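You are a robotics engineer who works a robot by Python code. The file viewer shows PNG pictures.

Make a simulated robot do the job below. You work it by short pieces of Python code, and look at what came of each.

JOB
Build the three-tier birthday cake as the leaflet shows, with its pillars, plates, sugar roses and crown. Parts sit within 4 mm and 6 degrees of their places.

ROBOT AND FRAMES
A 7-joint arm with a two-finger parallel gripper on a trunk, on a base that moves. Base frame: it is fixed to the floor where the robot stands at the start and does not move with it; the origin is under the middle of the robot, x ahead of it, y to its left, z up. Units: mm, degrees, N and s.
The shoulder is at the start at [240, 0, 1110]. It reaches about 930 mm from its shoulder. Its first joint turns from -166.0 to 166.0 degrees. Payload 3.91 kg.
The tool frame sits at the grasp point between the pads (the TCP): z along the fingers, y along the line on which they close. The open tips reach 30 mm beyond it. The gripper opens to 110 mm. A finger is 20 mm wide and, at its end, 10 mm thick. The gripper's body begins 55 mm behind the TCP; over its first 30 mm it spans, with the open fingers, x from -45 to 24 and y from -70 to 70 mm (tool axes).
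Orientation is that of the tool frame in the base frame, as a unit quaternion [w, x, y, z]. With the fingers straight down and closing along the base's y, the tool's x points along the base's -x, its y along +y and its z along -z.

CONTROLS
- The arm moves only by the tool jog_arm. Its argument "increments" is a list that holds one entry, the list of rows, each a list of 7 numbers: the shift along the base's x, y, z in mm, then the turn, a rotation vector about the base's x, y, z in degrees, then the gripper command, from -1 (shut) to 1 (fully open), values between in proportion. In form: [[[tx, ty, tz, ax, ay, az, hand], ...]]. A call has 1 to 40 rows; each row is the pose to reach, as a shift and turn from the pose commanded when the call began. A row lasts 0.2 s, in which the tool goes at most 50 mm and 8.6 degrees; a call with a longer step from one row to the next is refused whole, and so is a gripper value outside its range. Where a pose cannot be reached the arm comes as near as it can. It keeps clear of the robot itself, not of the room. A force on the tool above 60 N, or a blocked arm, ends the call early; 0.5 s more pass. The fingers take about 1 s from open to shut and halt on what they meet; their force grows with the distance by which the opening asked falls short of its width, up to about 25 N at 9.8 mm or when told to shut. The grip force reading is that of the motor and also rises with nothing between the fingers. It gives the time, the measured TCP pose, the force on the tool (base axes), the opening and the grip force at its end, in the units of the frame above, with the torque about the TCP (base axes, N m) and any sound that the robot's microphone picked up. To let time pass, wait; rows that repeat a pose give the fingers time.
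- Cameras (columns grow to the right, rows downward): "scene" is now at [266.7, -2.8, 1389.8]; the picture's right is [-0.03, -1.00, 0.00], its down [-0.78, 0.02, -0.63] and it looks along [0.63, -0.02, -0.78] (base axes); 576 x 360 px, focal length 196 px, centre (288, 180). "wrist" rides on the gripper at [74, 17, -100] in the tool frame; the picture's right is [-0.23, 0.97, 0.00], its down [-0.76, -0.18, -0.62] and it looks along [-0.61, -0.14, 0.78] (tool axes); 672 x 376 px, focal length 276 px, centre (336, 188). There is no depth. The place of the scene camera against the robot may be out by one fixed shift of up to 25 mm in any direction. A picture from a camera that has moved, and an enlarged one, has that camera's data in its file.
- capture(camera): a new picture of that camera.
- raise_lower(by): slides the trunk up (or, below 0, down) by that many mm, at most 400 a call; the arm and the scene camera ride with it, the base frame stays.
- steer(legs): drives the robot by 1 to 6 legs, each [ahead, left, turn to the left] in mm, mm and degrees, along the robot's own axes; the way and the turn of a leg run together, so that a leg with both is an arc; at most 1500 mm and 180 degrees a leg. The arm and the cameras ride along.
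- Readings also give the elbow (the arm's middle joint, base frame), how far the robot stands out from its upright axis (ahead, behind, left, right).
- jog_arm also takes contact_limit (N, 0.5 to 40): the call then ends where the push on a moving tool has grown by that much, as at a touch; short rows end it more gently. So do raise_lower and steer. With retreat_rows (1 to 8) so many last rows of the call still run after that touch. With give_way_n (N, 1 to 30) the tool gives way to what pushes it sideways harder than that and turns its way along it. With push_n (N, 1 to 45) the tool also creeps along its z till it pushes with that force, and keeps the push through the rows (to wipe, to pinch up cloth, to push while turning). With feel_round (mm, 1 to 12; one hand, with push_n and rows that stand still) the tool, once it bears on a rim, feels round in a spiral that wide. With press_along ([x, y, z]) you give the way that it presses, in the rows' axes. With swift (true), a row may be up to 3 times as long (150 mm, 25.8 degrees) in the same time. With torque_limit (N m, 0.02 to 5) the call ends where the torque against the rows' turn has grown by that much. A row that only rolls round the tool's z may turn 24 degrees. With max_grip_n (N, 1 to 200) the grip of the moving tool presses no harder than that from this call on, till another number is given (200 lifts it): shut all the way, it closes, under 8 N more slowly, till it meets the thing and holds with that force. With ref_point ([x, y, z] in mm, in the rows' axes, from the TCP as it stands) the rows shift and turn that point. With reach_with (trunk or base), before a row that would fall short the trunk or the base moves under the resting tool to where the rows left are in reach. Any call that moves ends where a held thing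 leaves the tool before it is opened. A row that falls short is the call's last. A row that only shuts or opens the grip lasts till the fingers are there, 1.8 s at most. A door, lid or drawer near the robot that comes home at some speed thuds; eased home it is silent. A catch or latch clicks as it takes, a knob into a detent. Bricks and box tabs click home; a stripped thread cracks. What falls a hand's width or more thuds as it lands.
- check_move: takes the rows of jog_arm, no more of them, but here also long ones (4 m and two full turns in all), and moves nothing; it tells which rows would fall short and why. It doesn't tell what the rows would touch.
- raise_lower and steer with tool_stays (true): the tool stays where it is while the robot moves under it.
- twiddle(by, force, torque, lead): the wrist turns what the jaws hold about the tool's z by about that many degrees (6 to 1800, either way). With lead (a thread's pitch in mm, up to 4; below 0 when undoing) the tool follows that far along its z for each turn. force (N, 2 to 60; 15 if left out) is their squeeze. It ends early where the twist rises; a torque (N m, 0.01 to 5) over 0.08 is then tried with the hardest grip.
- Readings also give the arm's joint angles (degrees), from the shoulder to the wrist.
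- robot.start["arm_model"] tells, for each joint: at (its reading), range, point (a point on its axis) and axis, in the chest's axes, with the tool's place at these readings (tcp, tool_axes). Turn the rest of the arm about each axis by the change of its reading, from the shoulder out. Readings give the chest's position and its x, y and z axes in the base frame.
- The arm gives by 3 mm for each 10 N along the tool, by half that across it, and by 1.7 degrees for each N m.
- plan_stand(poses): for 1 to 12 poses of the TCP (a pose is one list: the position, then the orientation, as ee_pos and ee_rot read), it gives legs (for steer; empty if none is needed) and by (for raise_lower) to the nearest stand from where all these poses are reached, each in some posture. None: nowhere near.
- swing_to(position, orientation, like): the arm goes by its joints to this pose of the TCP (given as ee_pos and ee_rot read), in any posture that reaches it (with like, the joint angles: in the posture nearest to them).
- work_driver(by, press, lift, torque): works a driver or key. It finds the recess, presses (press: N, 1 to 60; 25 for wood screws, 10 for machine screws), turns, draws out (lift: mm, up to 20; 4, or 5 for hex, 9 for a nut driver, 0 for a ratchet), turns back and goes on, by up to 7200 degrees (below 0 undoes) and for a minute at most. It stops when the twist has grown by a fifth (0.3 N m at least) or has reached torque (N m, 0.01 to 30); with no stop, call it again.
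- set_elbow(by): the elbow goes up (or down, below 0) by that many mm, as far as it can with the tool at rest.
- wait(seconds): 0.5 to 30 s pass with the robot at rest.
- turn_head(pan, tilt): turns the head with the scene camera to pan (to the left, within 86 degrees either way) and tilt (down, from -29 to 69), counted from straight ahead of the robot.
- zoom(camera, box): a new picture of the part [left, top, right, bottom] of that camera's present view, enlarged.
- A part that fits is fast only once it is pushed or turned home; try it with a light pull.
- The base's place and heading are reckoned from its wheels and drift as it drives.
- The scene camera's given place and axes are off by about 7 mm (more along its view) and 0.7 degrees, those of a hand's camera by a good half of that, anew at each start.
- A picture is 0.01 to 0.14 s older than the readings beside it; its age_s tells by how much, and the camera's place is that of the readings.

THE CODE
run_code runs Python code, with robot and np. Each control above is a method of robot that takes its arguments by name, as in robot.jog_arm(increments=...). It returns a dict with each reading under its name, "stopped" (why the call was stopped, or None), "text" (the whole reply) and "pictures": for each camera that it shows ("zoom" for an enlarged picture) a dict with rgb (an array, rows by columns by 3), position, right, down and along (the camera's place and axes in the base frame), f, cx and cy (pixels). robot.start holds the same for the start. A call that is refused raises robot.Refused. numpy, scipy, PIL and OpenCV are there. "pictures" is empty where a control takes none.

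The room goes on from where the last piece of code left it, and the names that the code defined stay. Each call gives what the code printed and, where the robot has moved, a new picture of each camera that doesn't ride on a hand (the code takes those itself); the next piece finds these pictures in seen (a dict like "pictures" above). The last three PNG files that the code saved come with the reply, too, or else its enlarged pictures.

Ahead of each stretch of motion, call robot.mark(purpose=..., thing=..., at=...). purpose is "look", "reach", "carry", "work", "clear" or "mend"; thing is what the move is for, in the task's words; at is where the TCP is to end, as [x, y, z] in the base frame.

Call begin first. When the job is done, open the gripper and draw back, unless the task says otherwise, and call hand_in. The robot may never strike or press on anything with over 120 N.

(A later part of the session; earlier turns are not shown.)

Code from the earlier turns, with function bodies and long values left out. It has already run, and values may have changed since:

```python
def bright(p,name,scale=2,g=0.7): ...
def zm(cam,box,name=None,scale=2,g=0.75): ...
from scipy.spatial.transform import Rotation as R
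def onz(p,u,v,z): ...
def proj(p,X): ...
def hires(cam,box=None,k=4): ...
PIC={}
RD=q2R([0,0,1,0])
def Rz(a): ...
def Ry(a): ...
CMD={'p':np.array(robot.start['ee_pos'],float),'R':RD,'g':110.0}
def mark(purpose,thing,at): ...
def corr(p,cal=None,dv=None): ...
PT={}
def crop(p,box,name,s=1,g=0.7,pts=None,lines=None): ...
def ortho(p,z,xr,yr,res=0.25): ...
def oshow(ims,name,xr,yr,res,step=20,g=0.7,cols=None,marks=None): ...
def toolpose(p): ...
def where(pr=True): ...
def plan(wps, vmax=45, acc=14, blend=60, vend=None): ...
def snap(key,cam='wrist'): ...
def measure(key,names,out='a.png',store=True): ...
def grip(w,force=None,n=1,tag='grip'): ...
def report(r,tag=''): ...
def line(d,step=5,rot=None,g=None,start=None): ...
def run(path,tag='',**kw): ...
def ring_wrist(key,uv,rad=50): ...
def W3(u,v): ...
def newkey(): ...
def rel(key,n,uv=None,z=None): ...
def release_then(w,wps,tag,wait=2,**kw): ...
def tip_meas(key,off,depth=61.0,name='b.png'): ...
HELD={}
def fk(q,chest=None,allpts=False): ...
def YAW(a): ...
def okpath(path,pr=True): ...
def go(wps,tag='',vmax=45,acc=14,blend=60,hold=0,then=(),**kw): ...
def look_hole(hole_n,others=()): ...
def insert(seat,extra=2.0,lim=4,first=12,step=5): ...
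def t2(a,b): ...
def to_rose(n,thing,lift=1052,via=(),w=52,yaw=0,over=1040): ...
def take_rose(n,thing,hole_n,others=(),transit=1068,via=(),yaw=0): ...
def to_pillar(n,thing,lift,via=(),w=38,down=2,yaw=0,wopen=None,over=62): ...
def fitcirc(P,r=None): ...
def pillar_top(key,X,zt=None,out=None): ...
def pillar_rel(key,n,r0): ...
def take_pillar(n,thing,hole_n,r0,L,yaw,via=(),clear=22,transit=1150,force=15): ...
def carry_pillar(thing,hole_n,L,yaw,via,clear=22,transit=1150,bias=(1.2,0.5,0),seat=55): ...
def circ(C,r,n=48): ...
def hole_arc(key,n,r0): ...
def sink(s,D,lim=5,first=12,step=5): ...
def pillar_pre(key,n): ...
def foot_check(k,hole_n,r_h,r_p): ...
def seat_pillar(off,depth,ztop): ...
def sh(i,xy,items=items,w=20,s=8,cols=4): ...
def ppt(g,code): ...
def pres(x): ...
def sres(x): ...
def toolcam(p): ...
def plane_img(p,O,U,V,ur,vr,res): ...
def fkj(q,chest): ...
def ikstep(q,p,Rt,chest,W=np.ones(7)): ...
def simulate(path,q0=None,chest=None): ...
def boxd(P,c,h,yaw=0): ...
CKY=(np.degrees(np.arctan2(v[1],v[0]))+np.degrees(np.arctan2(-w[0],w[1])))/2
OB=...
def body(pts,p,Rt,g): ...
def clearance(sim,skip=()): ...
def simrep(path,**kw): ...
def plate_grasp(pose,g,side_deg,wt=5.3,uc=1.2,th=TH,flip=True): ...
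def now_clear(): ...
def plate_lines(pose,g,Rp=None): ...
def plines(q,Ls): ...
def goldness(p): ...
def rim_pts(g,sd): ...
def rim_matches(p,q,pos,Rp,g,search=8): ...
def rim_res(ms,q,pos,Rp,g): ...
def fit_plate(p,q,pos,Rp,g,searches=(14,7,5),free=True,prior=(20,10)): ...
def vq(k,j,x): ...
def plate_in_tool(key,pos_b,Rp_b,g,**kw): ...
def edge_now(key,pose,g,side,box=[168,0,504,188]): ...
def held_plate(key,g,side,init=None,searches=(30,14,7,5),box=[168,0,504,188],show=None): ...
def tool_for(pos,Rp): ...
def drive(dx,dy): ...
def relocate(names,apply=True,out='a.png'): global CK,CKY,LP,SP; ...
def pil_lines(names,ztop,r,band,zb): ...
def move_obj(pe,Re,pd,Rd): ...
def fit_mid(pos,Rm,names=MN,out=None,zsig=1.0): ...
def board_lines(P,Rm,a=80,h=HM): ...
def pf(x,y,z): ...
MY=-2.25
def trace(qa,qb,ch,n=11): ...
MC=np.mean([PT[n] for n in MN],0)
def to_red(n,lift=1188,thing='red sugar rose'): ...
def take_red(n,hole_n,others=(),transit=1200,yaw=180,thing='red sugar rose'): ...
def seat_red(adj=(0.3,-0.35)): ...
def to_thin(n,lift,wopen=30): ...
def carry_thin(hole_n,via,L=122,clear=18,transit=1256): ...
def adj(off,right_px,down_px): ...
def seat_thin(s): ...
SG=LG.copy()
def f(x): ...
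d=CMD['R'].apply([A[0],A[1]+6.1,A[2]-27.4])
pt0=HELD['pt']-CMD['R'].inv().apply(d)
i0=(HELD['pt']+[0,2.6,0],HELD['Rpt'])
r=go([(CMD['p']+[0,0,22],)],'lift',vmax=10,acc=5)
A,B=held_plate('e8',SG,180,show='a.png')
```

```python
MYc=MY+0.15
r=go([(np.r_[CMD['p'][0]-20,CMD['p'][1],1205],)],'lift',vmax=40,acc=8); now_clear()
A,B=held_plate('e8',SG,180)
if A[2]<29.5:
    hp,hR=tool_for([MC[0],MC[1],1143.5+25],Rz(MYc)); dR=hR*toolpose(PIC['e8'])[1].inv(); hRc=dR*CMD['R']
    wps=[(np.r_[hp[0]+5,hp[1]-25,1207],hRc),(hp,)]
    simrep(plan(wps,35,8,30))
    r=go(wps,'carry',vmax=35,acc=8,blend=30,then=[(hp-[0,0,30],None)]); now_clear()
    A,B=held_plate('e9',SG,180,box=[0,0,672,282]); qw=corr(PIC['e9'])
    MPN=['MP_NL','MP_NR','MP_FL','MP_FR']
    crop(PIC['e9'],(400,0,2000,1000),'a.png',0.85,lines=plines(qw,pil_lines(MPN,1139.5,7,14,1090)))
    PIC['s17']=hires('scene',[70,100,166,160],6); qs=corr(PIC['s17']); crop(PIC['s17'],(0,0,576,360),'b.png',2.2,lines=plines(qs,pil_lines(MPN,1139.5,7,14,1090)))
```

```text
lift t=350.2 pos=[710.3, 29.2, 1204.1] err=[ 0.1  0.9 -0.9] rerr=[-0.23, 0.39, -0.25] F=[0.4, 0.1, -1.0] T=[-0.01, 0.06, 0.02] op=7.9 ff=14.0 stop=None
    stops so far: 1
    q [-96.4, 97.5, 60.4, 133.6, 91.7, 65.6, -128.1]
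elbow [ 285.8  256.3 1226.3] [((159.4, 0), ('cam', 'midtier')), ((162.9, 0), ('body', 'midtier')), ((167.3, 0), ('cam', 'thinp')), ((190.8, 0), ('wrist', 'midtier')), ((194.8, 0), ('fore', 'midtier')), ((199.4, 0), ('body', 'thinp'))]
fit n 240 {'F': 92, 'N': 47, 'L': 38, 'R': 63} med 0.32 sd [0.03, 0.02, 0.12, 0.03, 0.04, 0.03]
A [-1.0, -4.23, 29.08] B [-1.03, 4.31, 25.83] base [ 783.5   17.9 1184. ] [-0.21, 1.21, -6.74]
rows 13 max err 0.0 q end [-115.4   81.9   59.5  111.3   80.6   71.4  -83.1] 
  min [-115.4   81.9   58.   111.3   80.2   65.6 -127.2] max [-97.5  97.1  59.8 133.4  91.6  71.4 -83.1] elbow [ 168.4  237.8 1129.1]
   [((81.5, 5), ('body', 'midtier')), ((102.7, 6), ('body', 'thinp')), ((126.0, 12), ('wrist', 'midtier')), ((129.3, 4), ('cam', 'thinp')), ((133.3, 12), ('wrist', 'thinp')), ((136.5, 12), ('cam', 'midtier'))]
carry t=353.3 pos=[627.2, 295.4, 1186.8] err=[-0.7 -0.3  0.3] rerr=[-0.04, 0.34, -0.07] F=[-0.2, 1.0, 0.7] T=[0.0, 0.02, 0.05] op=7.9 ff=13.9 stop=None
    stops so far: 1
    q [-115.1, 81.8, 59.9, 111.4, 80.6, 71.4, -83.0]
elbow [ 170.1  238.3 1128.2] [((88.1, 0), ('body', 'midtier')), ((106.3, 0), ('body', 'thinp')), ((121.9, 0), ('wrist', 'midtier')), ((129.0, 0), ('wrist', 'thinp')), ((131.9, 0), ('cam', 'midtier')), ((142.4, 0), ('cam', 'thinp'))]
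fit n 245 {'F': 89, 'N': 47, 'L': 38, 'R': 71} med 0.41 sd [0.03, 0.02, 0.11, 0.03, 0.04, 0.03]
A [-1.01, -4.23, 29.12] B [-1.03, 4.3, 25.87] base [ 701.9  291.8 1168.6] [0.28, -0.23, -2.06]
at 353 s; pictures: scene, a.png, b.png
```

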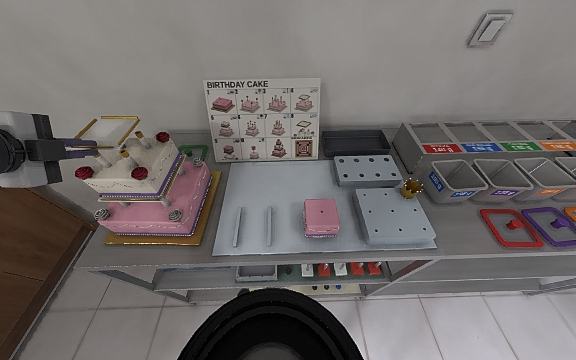

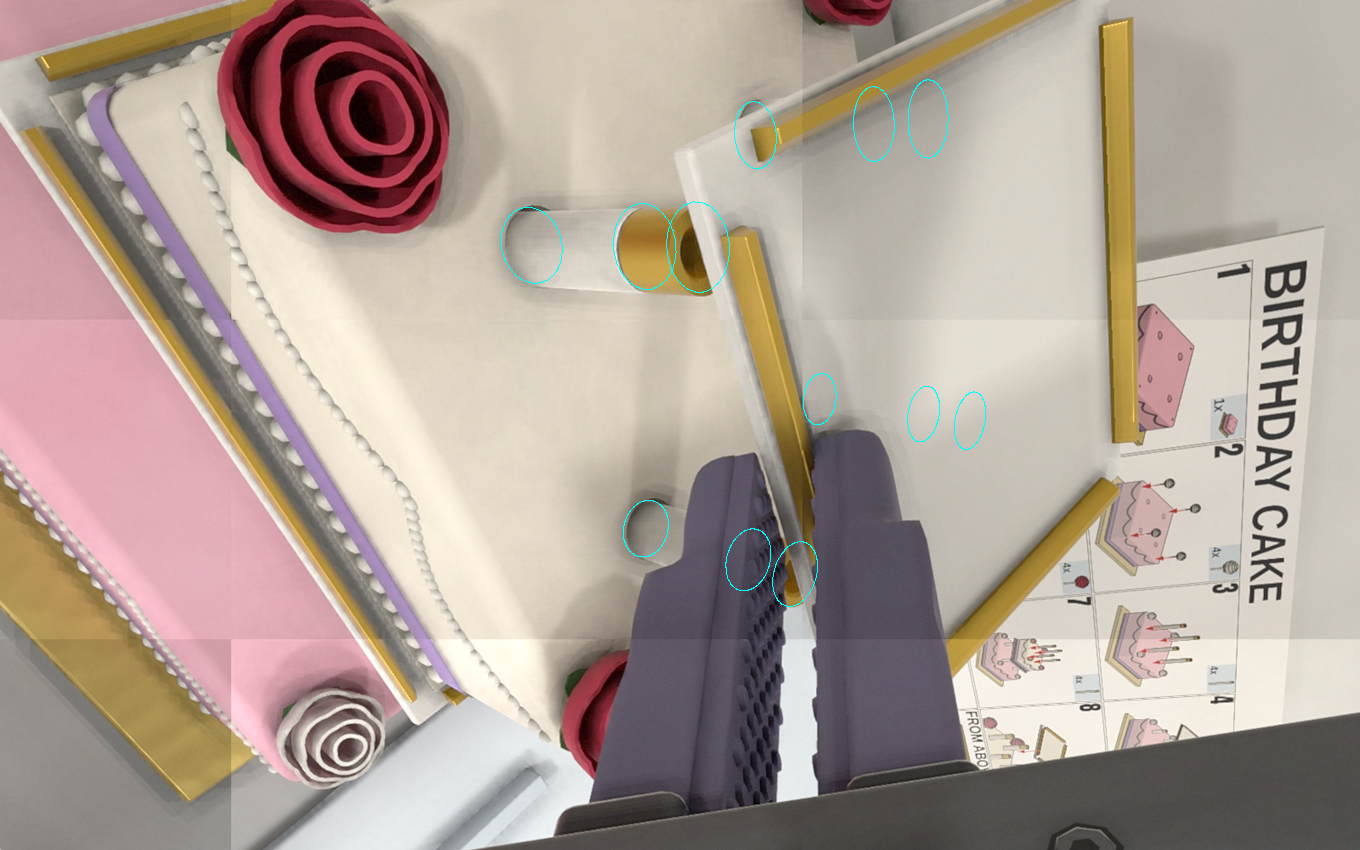

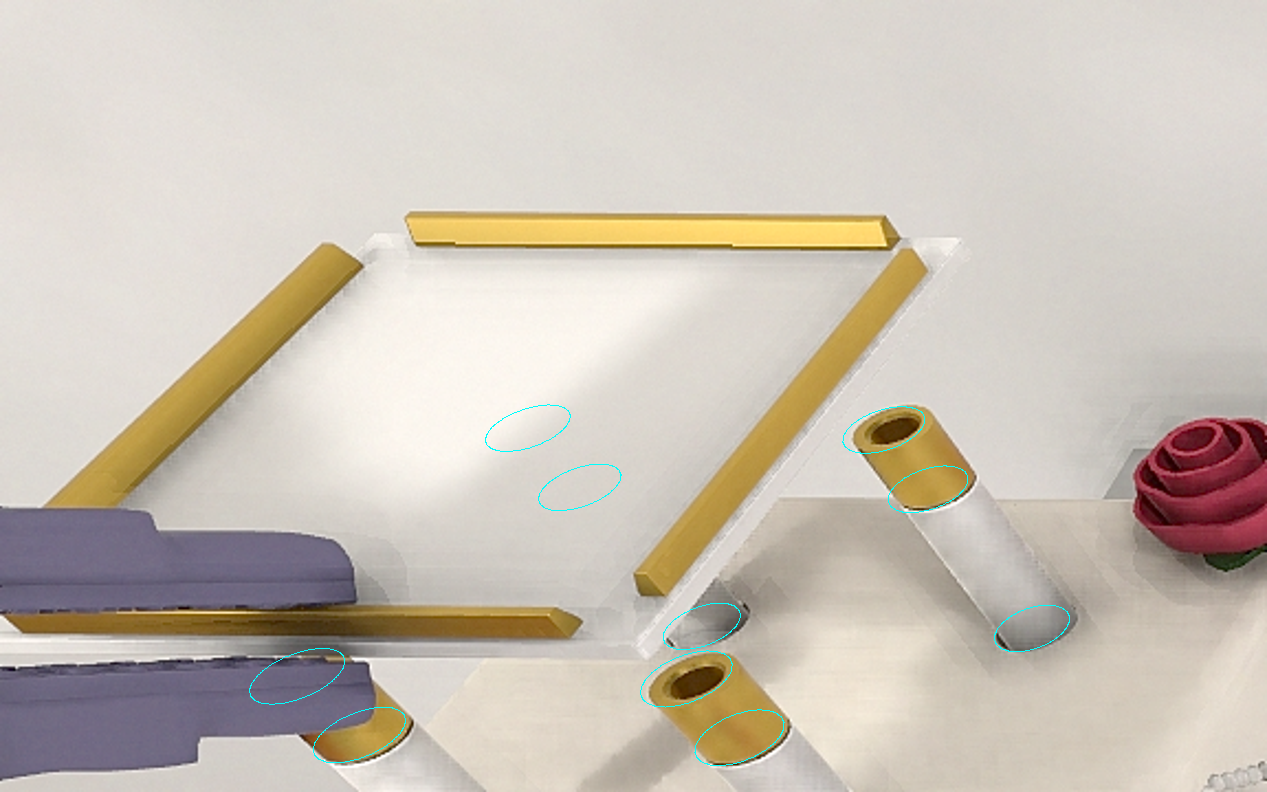

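```python
t,Rt=toolpose(PIC['e9']); pw=t+Rt.apply(HELD['pt']); Rw=Rt*HELD['Rpt']
ps,Rs=fit_plate(PIC['s17'],qs,pw,Rw,SG,(8,4,3),prior=(1.5,0.5)); print('scene fit',ps,np.round(Rs.as_euler('xyz',degrees=True),2),'wrist',pw,'MC',MC)
for n,uv in(('MP_FR',(895,429)),('MP_NR',(695,681))): print(n,onz(qs,uv[0]/2.2,uv[1]/2.2,1139.5)-PT[n])
crop(PIC['e9'],(960,180,1300,400),'a.png',3.5,lines=plines(qw,pil_lines(MPN[:1],1139.5,7,14,1090)))
```

```text
fit n 330 {'F': 92, 'N': 76, 'L': 70, 'R': 92} med 0.25 sd [0.37, 0.39, 0.27, 0.04, 0.05, 0.07]
scene fit [ 702.8  292.  1166.9] [ 0.3 -0.5 -2. ] wrist [ 701.9  291.8 1168.6] MC [ 702.3  291.9 1090. ]
MP_FR [ 0.2 -2.  49.5]
MP_NR [-0.6 -1.7 49.5]
at 353 s; pictures: a.png
```

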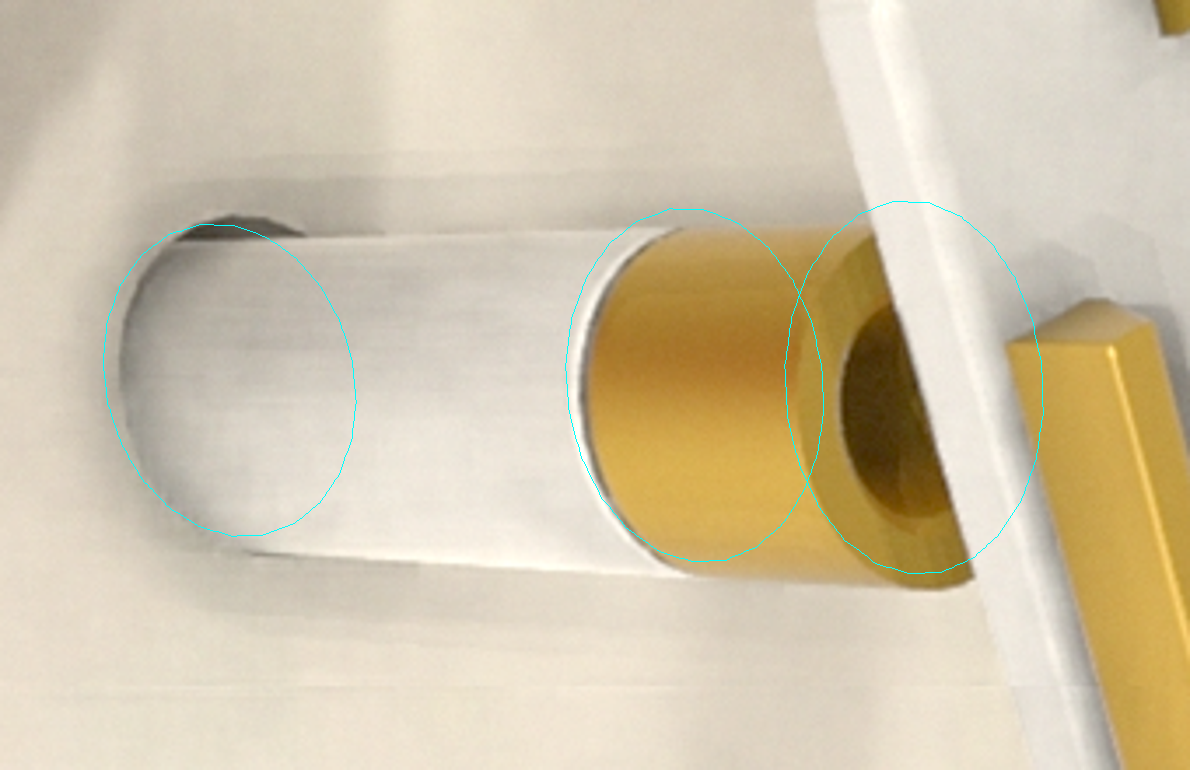

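```python
Re=R.from_euler('xyz',[0.3,-0.35,-2.03],degrees=True)
p1,R1=move_obj([701.9,291.8,1168.2],Re,[702.8,290.8,1160],Rz(MYc))
path=plan([(p1,R1)],5,5); path+=line([0,0,-17.5],3,rot=R1,start=p1)
r=run(path,'lower',contact_limit=2.2)
A,B=held_plate('e10',SG,180,show='a.png')
PIC['s17']=hires('scene',[70,100,166,160],6); qs=corr(PIC['s17']); t,Rt=toolpose(PIC['e10']); pw=t+Rt.apply(HELD['pt']); Rw=Rt*HELD['Rpt']
ps,Rs=fit_plate(PIC['s17'],qs,pw,Rw,SG,(8,4,3),prior=(1.5,0.5)); print('scene fit',ps,np.round(Rs.as_euler('xyz',degrees=True),2)); bright(PIC['s17'],'b.png',2)
```

```text
lower t=355.9 pos=[629.2, 295.6, 1162.7] err=[0.2 0.7 0. ] rerr=[-0.37, -0.11, -0.02] F=[0.1, 0.1, -0.4] T=[0.01, -0.01, 0.02] op=7.9 ff=13.2 stop=stopped in row 9: the force on the tool changed by as much as was asked; th
    stops so far: 1
fit n 237 {'F': 89, 'N': 47, 'L': 38, 'R': 63} med 0.35 sd [0.03, 0.02, 0.12, 0.03, 0.04, 0.03]
A [-1.0, -4.2, 28.97] B [-1.04, 4.33, 25.7] base [ 704.4  292.7 1143.1] [-0.07, -0.3, -1.96]
fit n 325 {'F': 92, 'N': 68, 'L': 73, 'R': 92} med 0.25 sd [0.41, 0.44, 0.33, 0.05, 0.06, 0.07]
scene fit [ 704.4  291.7 1142.2] [ 0.  -0.6 -2. ]
at 356 s; pictures: scene, a.png, b.png
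```

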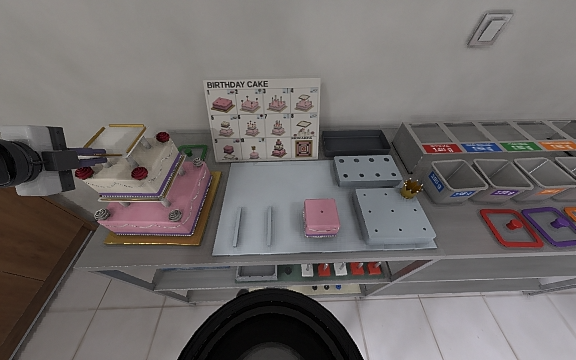

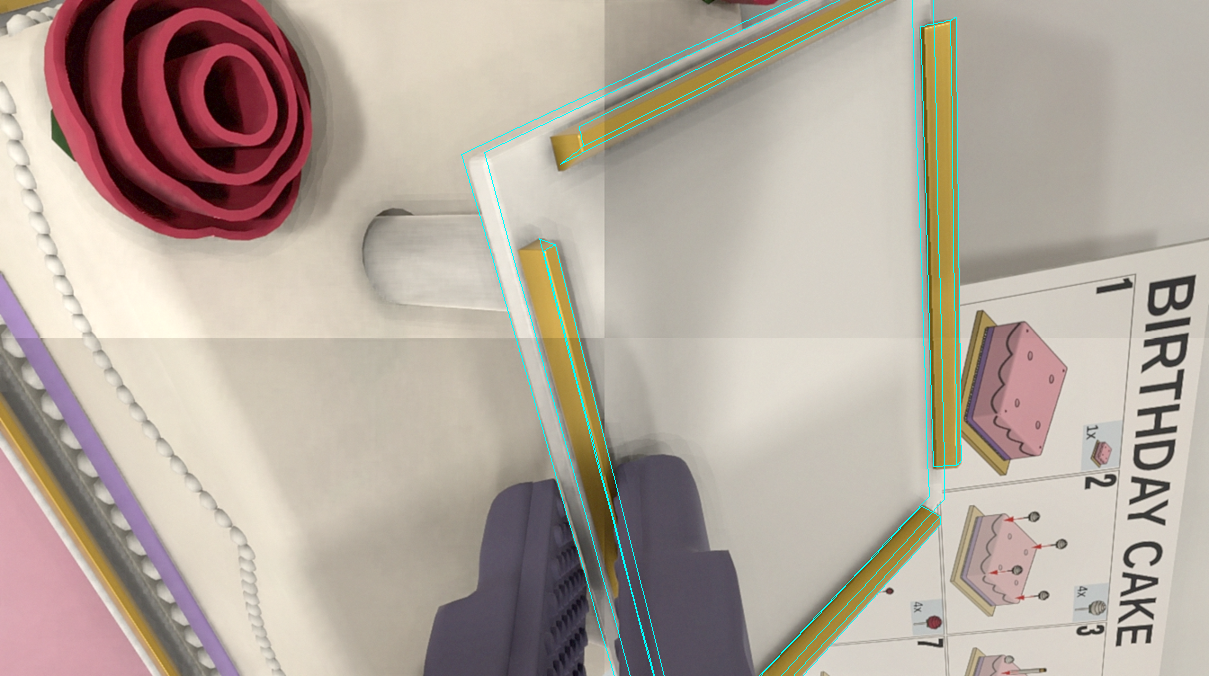

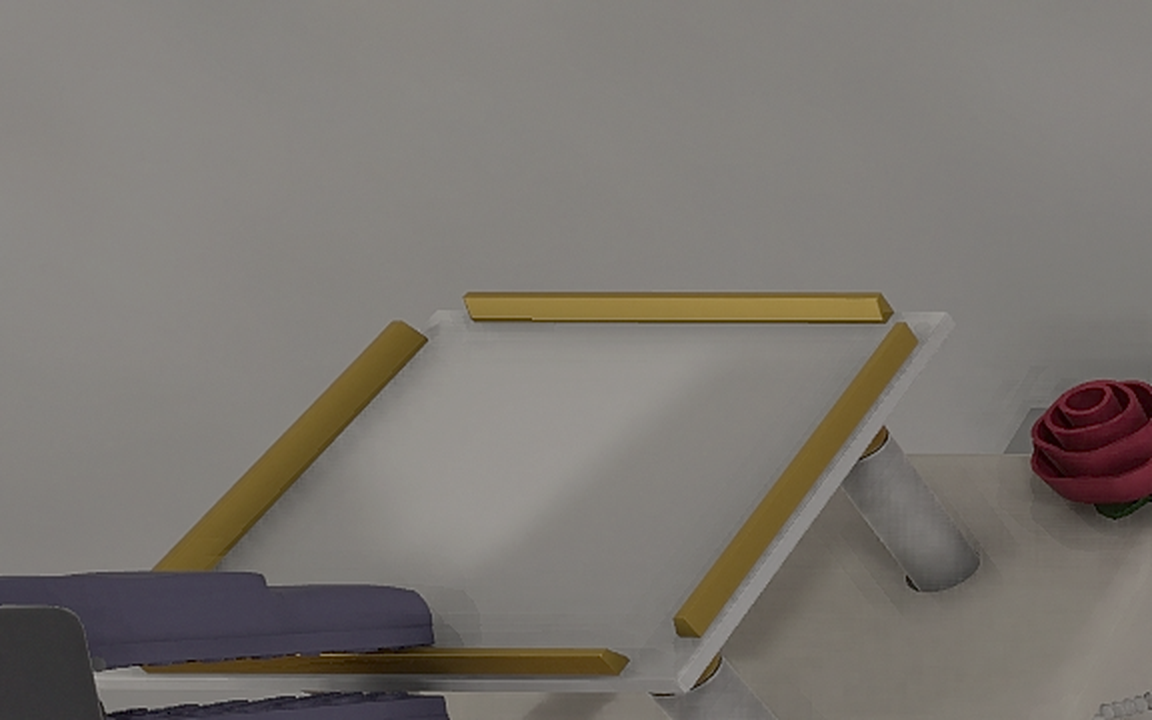

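```python
r=run(line([-1.8,-0.2,0],0.6),'ease',contact_limit=2.0)
A,B=held_plate('e10',SG,180)
PIC['s17']=hires('scene',[70,100,166,160],6); qs=corr(PIC['s17'])
ps,Rs=fit_plate(PIC['s17'],qs,ps,Rs,SG,(8,4,3),prior=(1.5,0.5)); print('scene fit',ps,np.round(Rs.as_euler('xyz',degrees=True),2))
m=measure('s17',['T'],None,store=False); q=corr(PIC['s17']); print(onz(q,*m['T'],PT['T'][2]),PT['T'])
PIC['s18']=hires('scene',[274,185,370,245],6); xr,yr=(545,675),(-275,-150)
oshow([ortho(corr(PIC['s18']),z,xr,yr,0.2) for z in(PT['T'][2],883.5)],'a.png',xr,yr,0.2)
```

```text
ease t=357.1 pos=[626.7, 294.1, 1161.9] err=[-0.5 -0.6 -0.8] rerr=[-0.29, 0.54, 0.02] F=[0.0, 0.0, -0.4] T=[0.04, 0.06, -0.02] op=7.9 ff=13.3 stop=None
    stops so far: 1
fit n 240 {'F': 92, 'N': 47, 'L': 38, 'R': 63} med 0.34 sd [0.03, 0.02, 0.12, 0.03, 0.04, 0.03]
A [-1.0, -4.19, 29.01] B [-1.04, 4.34, 25.73] base [ 701.   290.8 1144.5] [-0.07, 0.14, -1.96]
fit n 324 {'F': 92, 'N': 67, 'L': 73, 'R': 92} med 0.24 sd [0.42, 0.44, 0.33, 0.05, 0.06, 0.07]
scene fit [ 702.1  290.4 1142.2] [ 0.  -0.1 -2. ]
[ 607.9 -211.4  951.1] [ 608.1 -211.5  951.1]
at 357 s; pictures: scene, a.png
```

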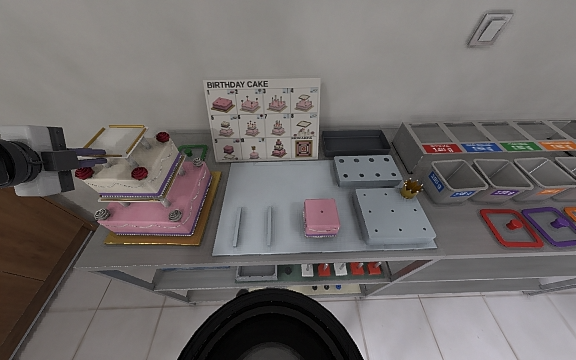

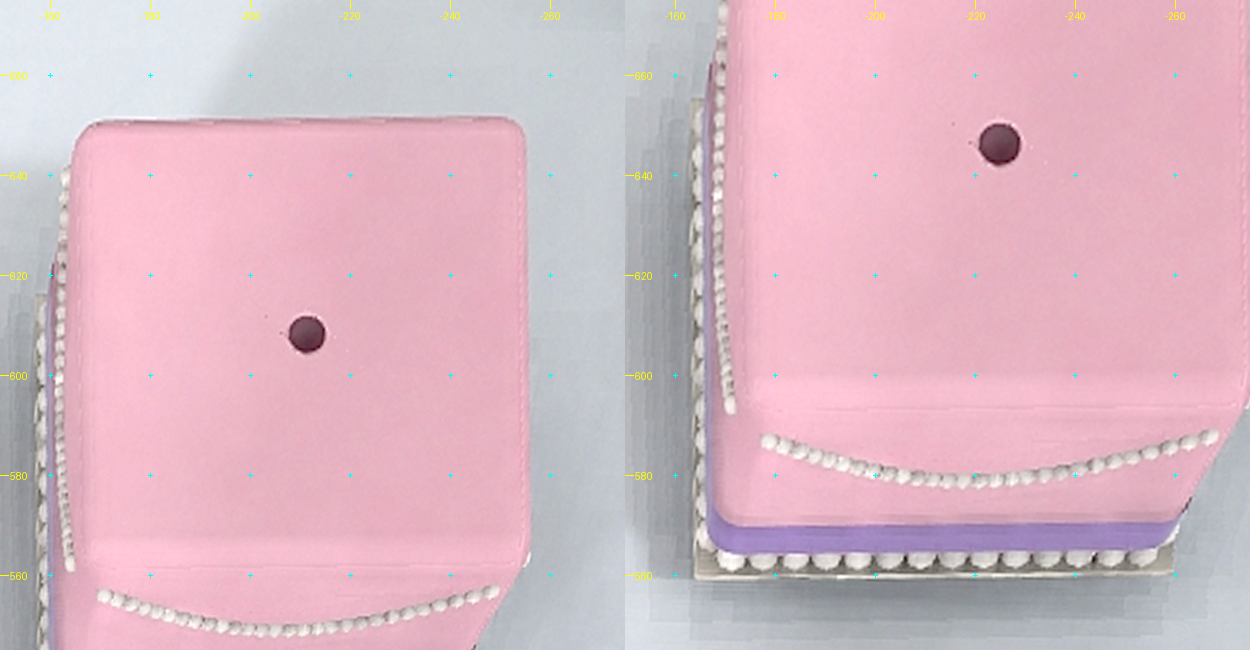

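```python
SPS=np.array([701.5,290.6,1143.3,-2.0]); OB['splate']=((*SPS[:2],1143),(55,55,5),CKY); OB.pop('risers',None)
TC=np.array([608.0,-211.4,951.1]); TY=0.65; OB['top']=((*TC[:2],915),(48,48,36),0)
p0=CMD['p'].copy(); w=CMD['R'].apply([0,0,1]); tg=TC+[0.3,0.3,-10]
wps=[(p0-w*40,),((595,60,1190),Rz(-35)*Ry(25)*CMD['R'],110),(tg+[0,0,115],YAW(180+TY)),(tg+[0,0,62],)]
simrep(plan(wps,blend=45))
mark('clear','small plate',p0-w*40); grip(22,tag='open'); mark('reach','top tier',tg)
r=go(wps,'over top',blend=45,then=[(tg,None)]); now_clear()
k=newkey(); snap(k); measure(k,['T'],None); d=rel(k,'T'); print(d)
PIC['w20']=hires('wrist',[112,0,560,188],3); xr,yr=(540,690),(-290,-130); oshow([ortho(corr(PIC['w20']),z,xr,yr,0.25) for z in(951.1,883.3)],'a.png',xr,yr,0.25)
```

```text
rows 19 max err 0.0 q end [-49.7 108.6  88.9 135.8  76.   77.5 -85.4] 
  min [-118.7   80.1   55.3  112.9   58.8   71.2  -85.4] max [-49.7 110.8  88.9 137.8  81.2  88.  -80.9] elbow [ 542.   137.7 1277.5]
   [((87.8, 0), ('body', 'midtier')), ((89.5, 0), ('body', 'splate')), ((106.0, 0), ('body', 'thinp')), ((107.1, 18), ('body', 'top')), ((111.8, 0), ('wrist', 'splate')), ((113.8, 18), ('body', 'roses'))]
open t=357.9 pos=[626.6, 294.1, 1161.9] err=[-0.6 -0.6 -0.8] rerr=[-0.29, 0.54, 0.02] F=[-0.5, 0.2, 0.4] T=[0.02, 0.02, 0.01] op=21.6 ff=0.2 stop=None
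    mean force: [0.28, 0.13, 0.21] | stops so far: 1
over top t=362.8 pos=[607.6, -211.4, 1001.1] err=[-0.7 -0.3 -2. ] rerr=[0.34, 0.23, 0.04] F=[0.4, 0.7, 0.1] T=[-0.01, 0.0, -0.02] op=109.4 ff=0.0 stop=None
    stops so far: 1
    q [-48.8, 103.9, 87.6, 135.8, 78.2, 82.1, -86.8]
elbow [ 552.3  138.5 1248. ] [((87.4, 0), ('elbow', 'midtier')), ((93.3, 0), ('elbow', 'splate')), ((101.6, 0), ('body', 'top')), ((102.4, 0), ('upper', 'midtier')), ((104.4, 0), ('fore', 'midtier')), ((107.3, 0), ('body', 'roses'))]
[  0.1   0.1 -50. ]
at 363 s; pictures: scene, a.png
```

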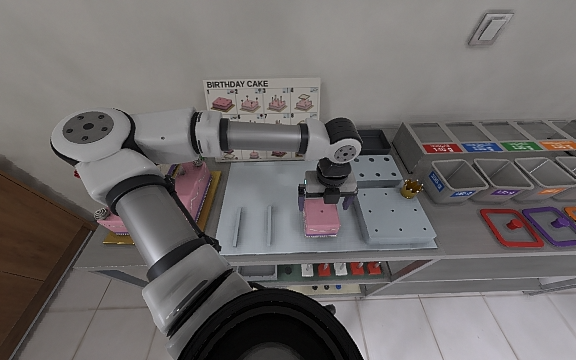

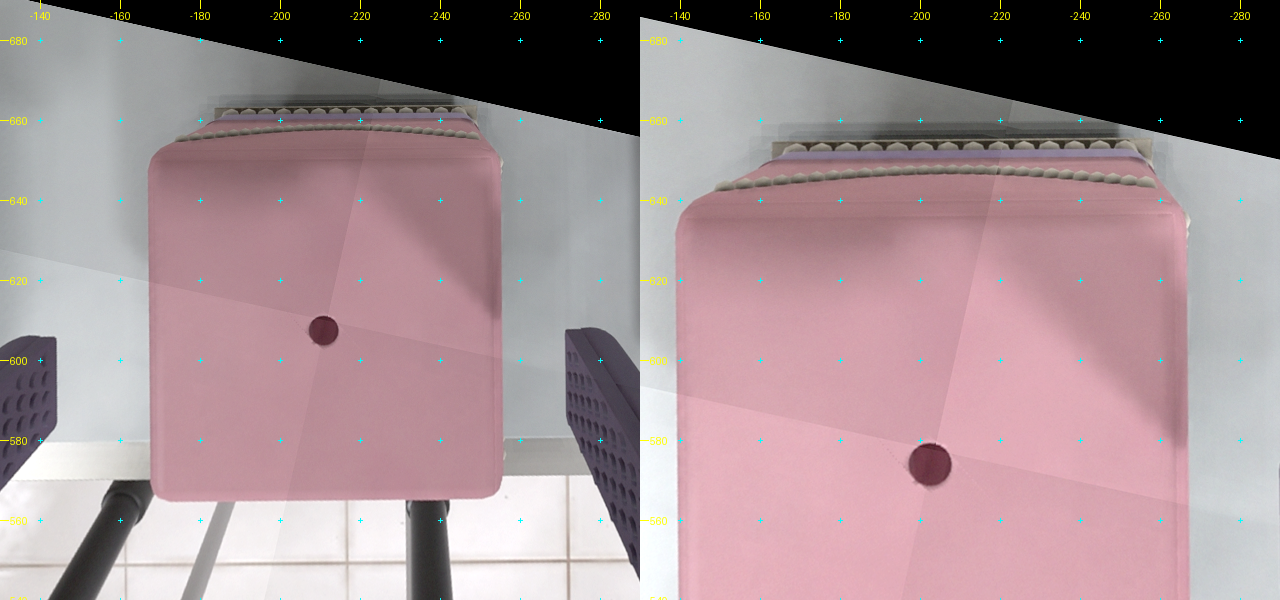

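```python
go([(CMD['p']+[0.1,0.1,-59],)],'down',vmax=30,acc=10)
r=grip(0,22); k=newkey(); snap(k); measure(k,['T'],None); d=rel(k,'T'); print('held',d); HELD['t']=CMD['R'].inv().apply(d)
if 86<r['opening']<92:
    HT=69.8; yaw=180+SPS[3]-0.1; d=YAW(yaw).apply(HELD['t']); tg=np.r_[SPS[:2]-d[:2],SPS[2]+HT-d[2]+18]+[0.2,0,0]; p0=CMD['p'].copy()
    mark('carry','top tier',tg-[0,0,18])
    wps=[(p0+[0,0,150],),((650,-10,1245),),(np.r_[tg[:2],1245]-[8,25,0],YAW(yaw)),(tg,)]
    simrep(plan(wps,40,9,55))
    r=go(wps,'carry',vmax=40,acc=9,blend=55,then=[(tg-[0,0,22],None)]); now_clear()
    PIC['w21']=hires('wrist',[168,0,504,188],4); bright(PIC['w21'],'a.png',0.9)
    PIC['s19']=hires('scene',[60,90,156,180],6); bright(PIC['s19'],'b.png',1.6)
```

```text
down t=364.3 pos=[608.5, -210.3, 942.7] err=[ 0.1  0.7 -1.4] rerr=[0.34, 0.23, 0.04] F=[0.8, 0.4, -0.9] T=[-0.01, 0.0, -0.01] op=109.4 ff=0.1 stop=None
    stops so far: 1
    q [-47.1, 100.4, 97.3, 136.1, 87.6, 77.8, -88.5]
grip t=365.3 pos=[608.4, -210.4, 942.7] err=[ 0.   0.6 -1.4] rerr=[0.34, 0.23, 0.04] F=[-0.2, 0.9, 1.0] T=[-0.05, 0.02, -0.01] op=96.1 ff=21.5 stop=None
    mean force: [0.13, -0.2, -0.03] | stops so far: 1
held [-0.6 -0.1  8.8]
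at 365 s; pictures: scene, 933_zoom.png
```

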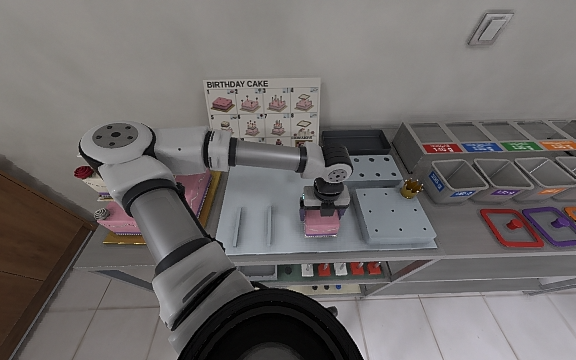

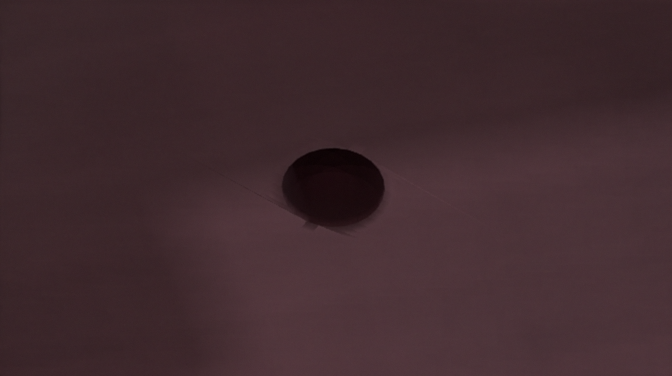

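```python
HT=69.8; yaw=180+SPS[3]-0.1; d=YAW(yaw).apply(HELD['t']); tg=np.r_[SPS[:2]-d[:2],SPS[2]+HT-d[2]+18]+[0.2,0,0]; p0=CMD['p'].copy()
mark('carry','top tier',tg-[0,0,18])
wps=[(p0+[0,0,150],),((650,-10,1245),),(np.r_[tg[:2],1245]-[8,25,0],YAW(yaw)),(tg,)]
simrep(plan(wps,40,9,55))
r=go(wps,'carry',vmax=40,acc=9,blend=55,then=[(tg-[0,0,22],None)]); now_clear()
PIC['w21']=hires('wrist',[168,0,504,188],4); bright(PIC['w21'],'a.png',0.9)
PIC['s19']=hires('scene',[60,90,156,180],6); bright(PIC['s19'],'b.png',1.6)
```

```text
rows 23 max err 0.0 q end [-81.6 107.2  70.3  71.8  78.7 113.5   6.5] 
  min [-84.1 101.3  55.6  71.8  57.7  78.3 -88. ] max [-48.3 109.3  95.2 136.7  85.9 115.    6.5] elbow [ 378.4  231.1 1277.6]
   [((55.4, 0), ('body', 'top')), ((68.0, 0), ('elbow', 'midtier')), ((74.9, 0), ('body', 'roses')), ((77.7, 0), ('wrist', 'top')), ((78.0, 0), ('elbow', 'splate')), ((83.0, 0), ('upper', 'midtier'))]
carry t=370.6 pos=[701.5, 291.4, 1221.7] err=[-0.8  0.8 -0.6] rerr=[0.24, 0.45, 0.5] F=[0.3, -0.3, -3.7] T=[-0.01, 0.01, -0.01] op=96.1 ff=22.6 stop=None
    stops so far: 1
    q [-82.2, 109.8, 74.6, 72.7, 75.0, 110.1, 6.3]
elbow [ 374.1  228.6 1292.7] [((125.1, 0), ('body', 'splate')), ((133.2, 0), ('body', 'thinp')), ((147.8, 0), ('wrist', 'splate')), ((155.8, 0), ('wrist', 'thinp')), ((158.7, 0), ('cam', 'splate')), ((159.0, 0), ('body', 'midtier'))]
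at 371 s; pictures: scene, a.png, b.png
```

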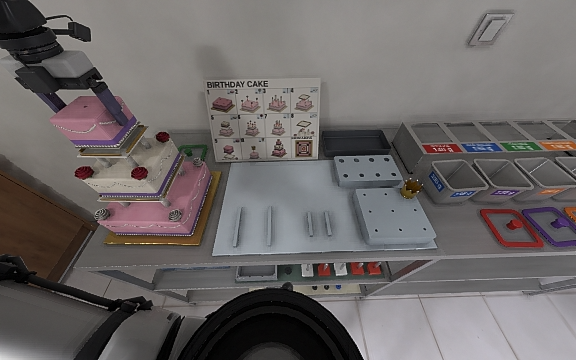

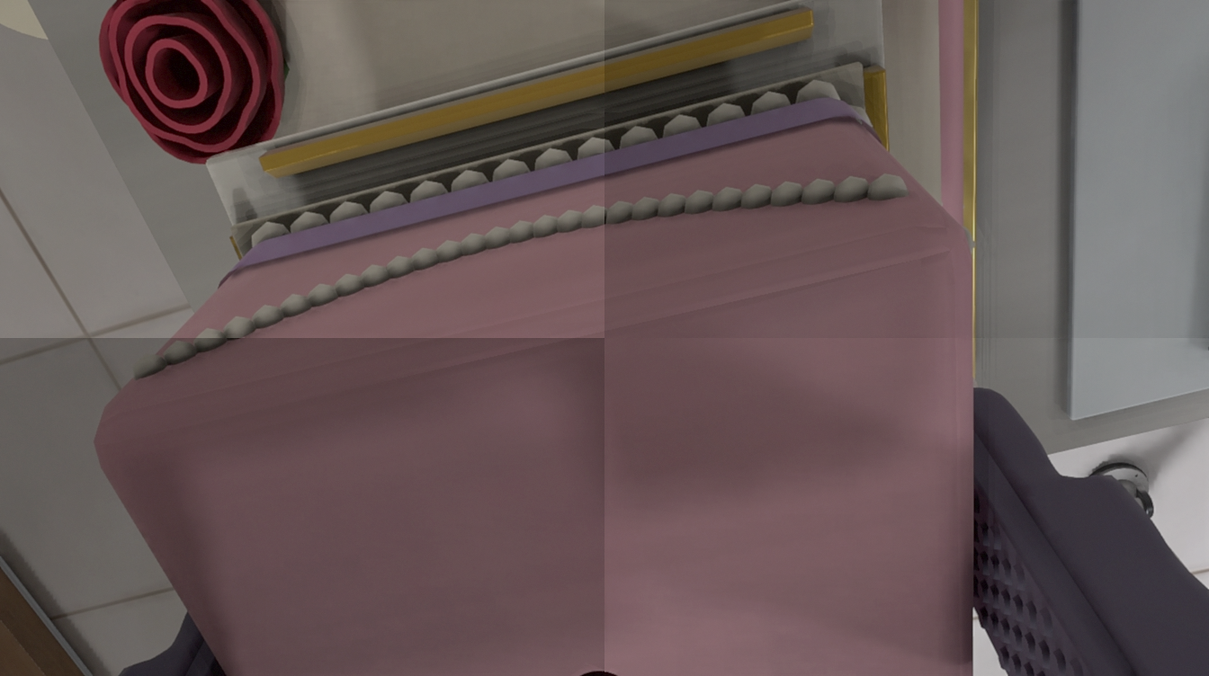

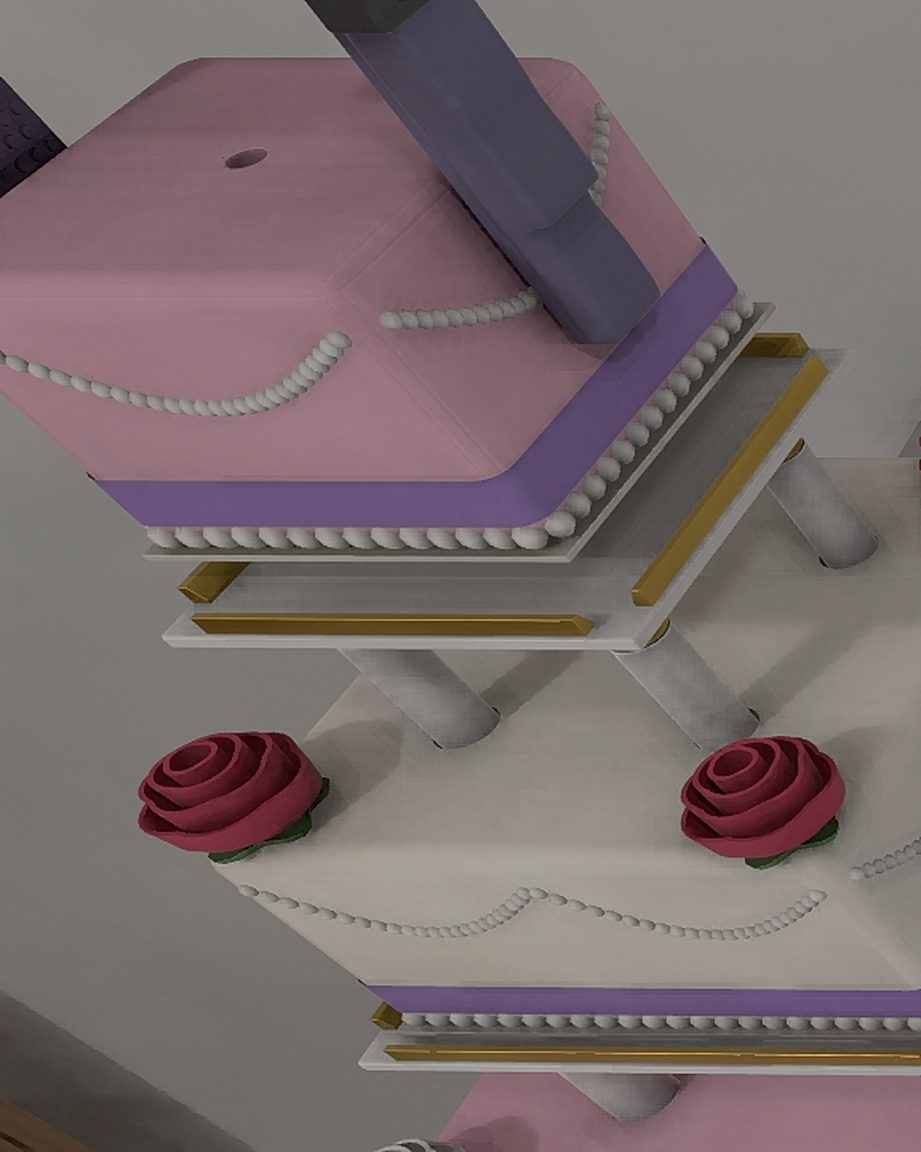

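```python
import inspect
p=PIC['w21']; q=corr(p); t,Rt=toolpose(p); print(t, np.degrees((Rt*CMD['R'].inv()).as_rotvec()))
Ptop=t+Rt.apply(RD.apply(HELD['t'])) if False else t+CMD['R'].apply(HELD['t'])
print('tier top',Ptop)
L=[np.array([proj(q,x) for x in l]) for l in plate_lines(SPS,SG)]
L2=[np.array([proj(q,x) for x in l]) for l in board_lines(Ptop,Rz(SPS[3]),48,HT)]
crop(p,(300,0,1100,600),'a.png',1.6,lines=L+L2)
crop(p,(300,0,1100,600),'b.png',1.6)
p=PIC['s19']; bright(p,'c.png',1.6)
```

```text
[ 701.6  289.9 1221.7] [0.3 0.4 0.5]
tier top [ 701.   289.9 1230.5]
at 371 s; pictures: a.png, b.png, c.png
```

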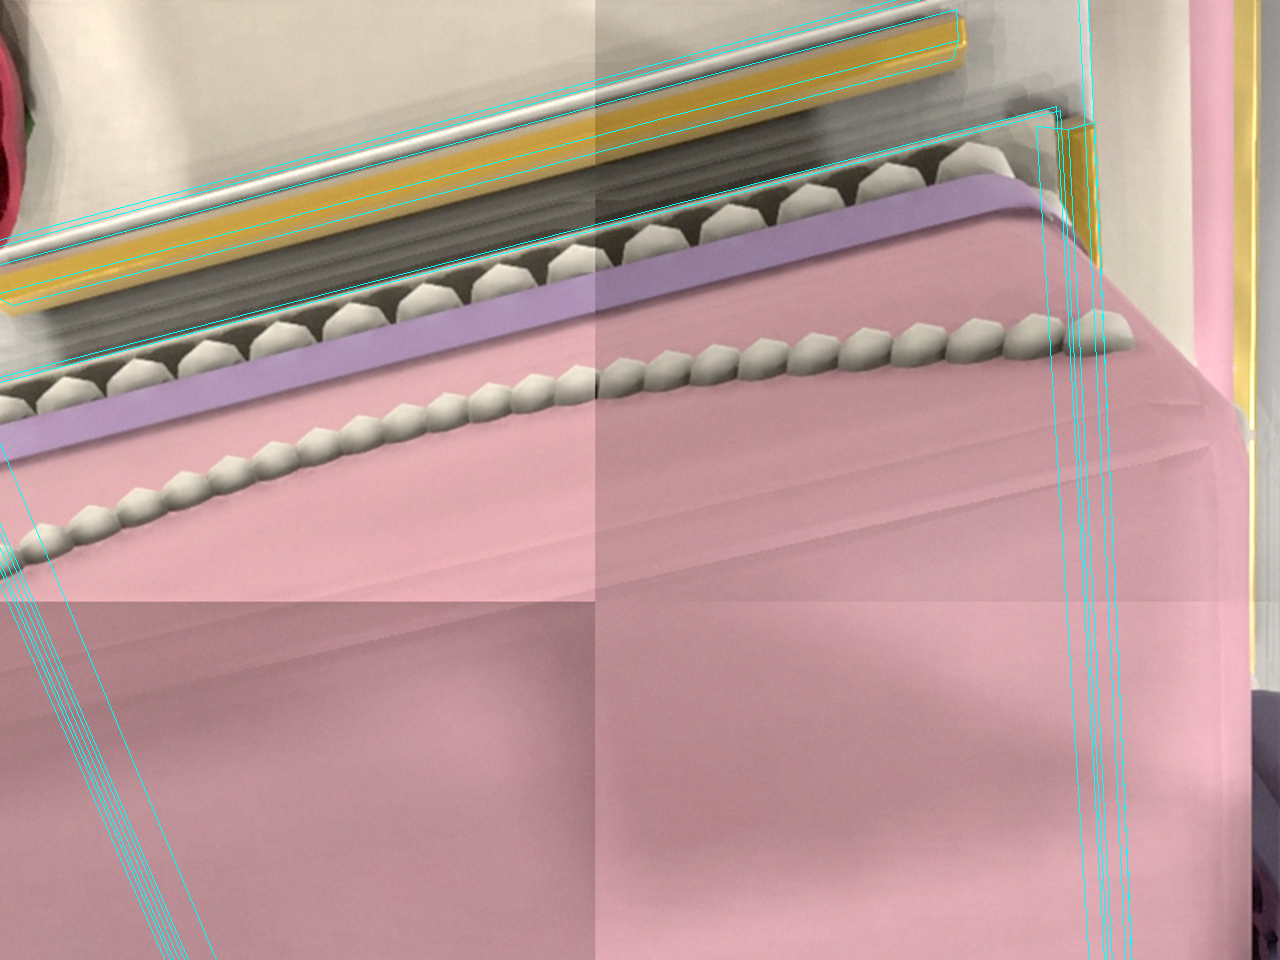

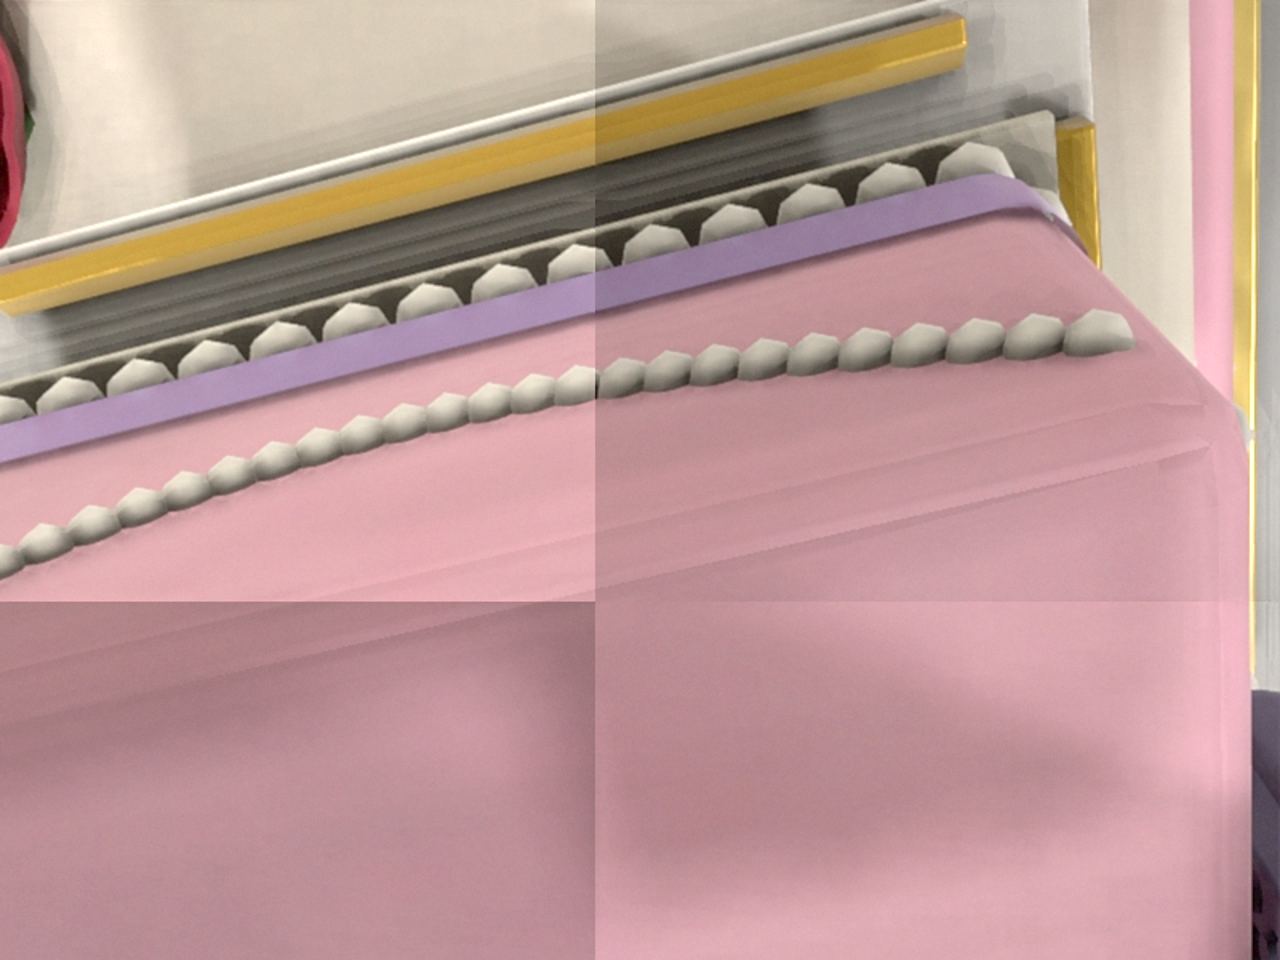

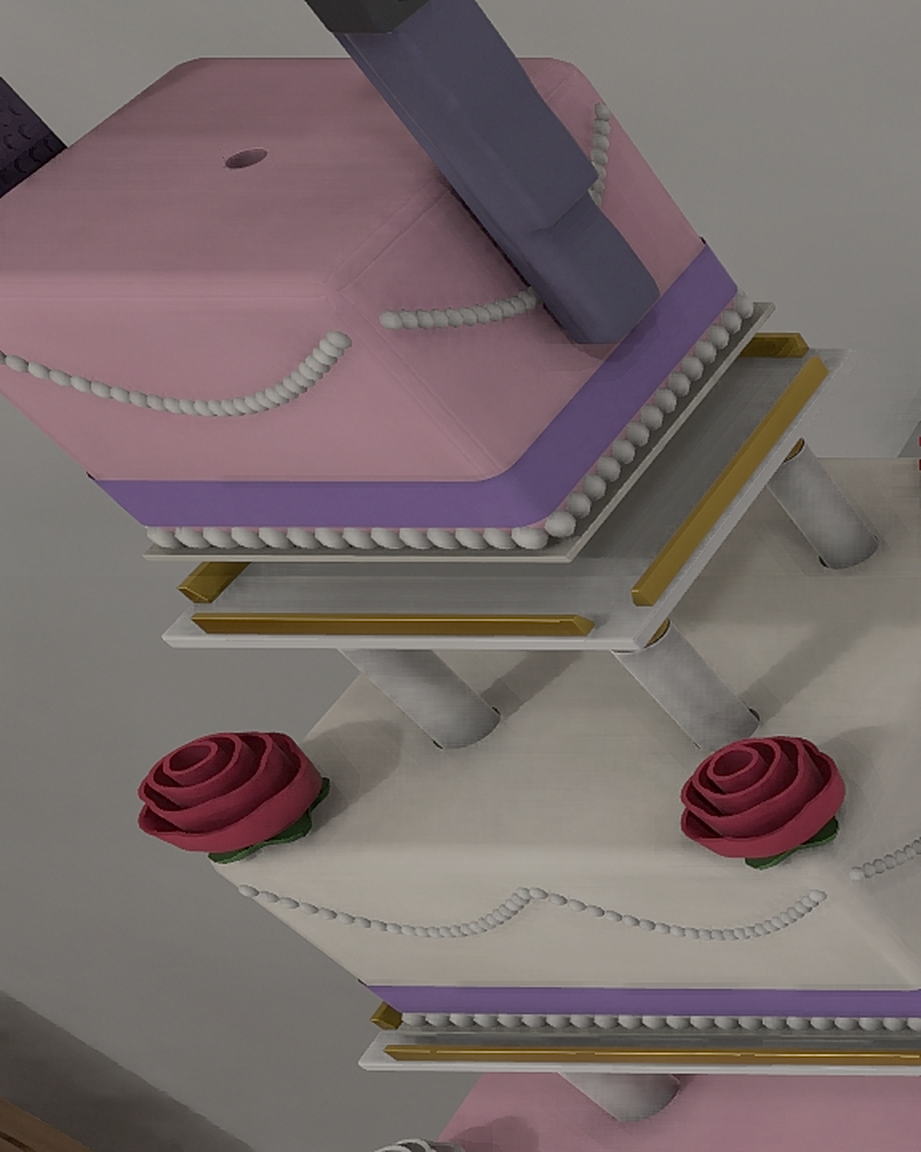

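```python
mark('carry','top tier',[701.5,291.2,1203.5])
print(CMD['p'])
r=sink([0,-0.2],21,lim=4,first=10,step=4)
where()
PIC['s20']=hires('scene',[0,90,144,270],4); bright(PIC['s20'],'c.png',1.6)
```

```text
[ 702.3  290.6 1222.3]
insert t=372.4 pos=[702.2, 290.0, 1204.3] err=[-0.1 -0.4  0. ] rerr=[0.35, 0.34, 0.5] F=[-0.1, 0.3, -3.0] T=[-0.03, 0.02, 0.03] op=96.1 ff=22.4 stop=stopped in row 6: the force on the tool changed by as much as was asked; th
    stops so far: 1
went down 17.4
   tcp [703.11, 290.61, 1203.86] off [0.83, 0.17, -0.44] rot [0.31, 0.33, 0.52] cam-ee [ 74.6  16.7 -99.6]
at 372 s; pictures: scene, c.png
```

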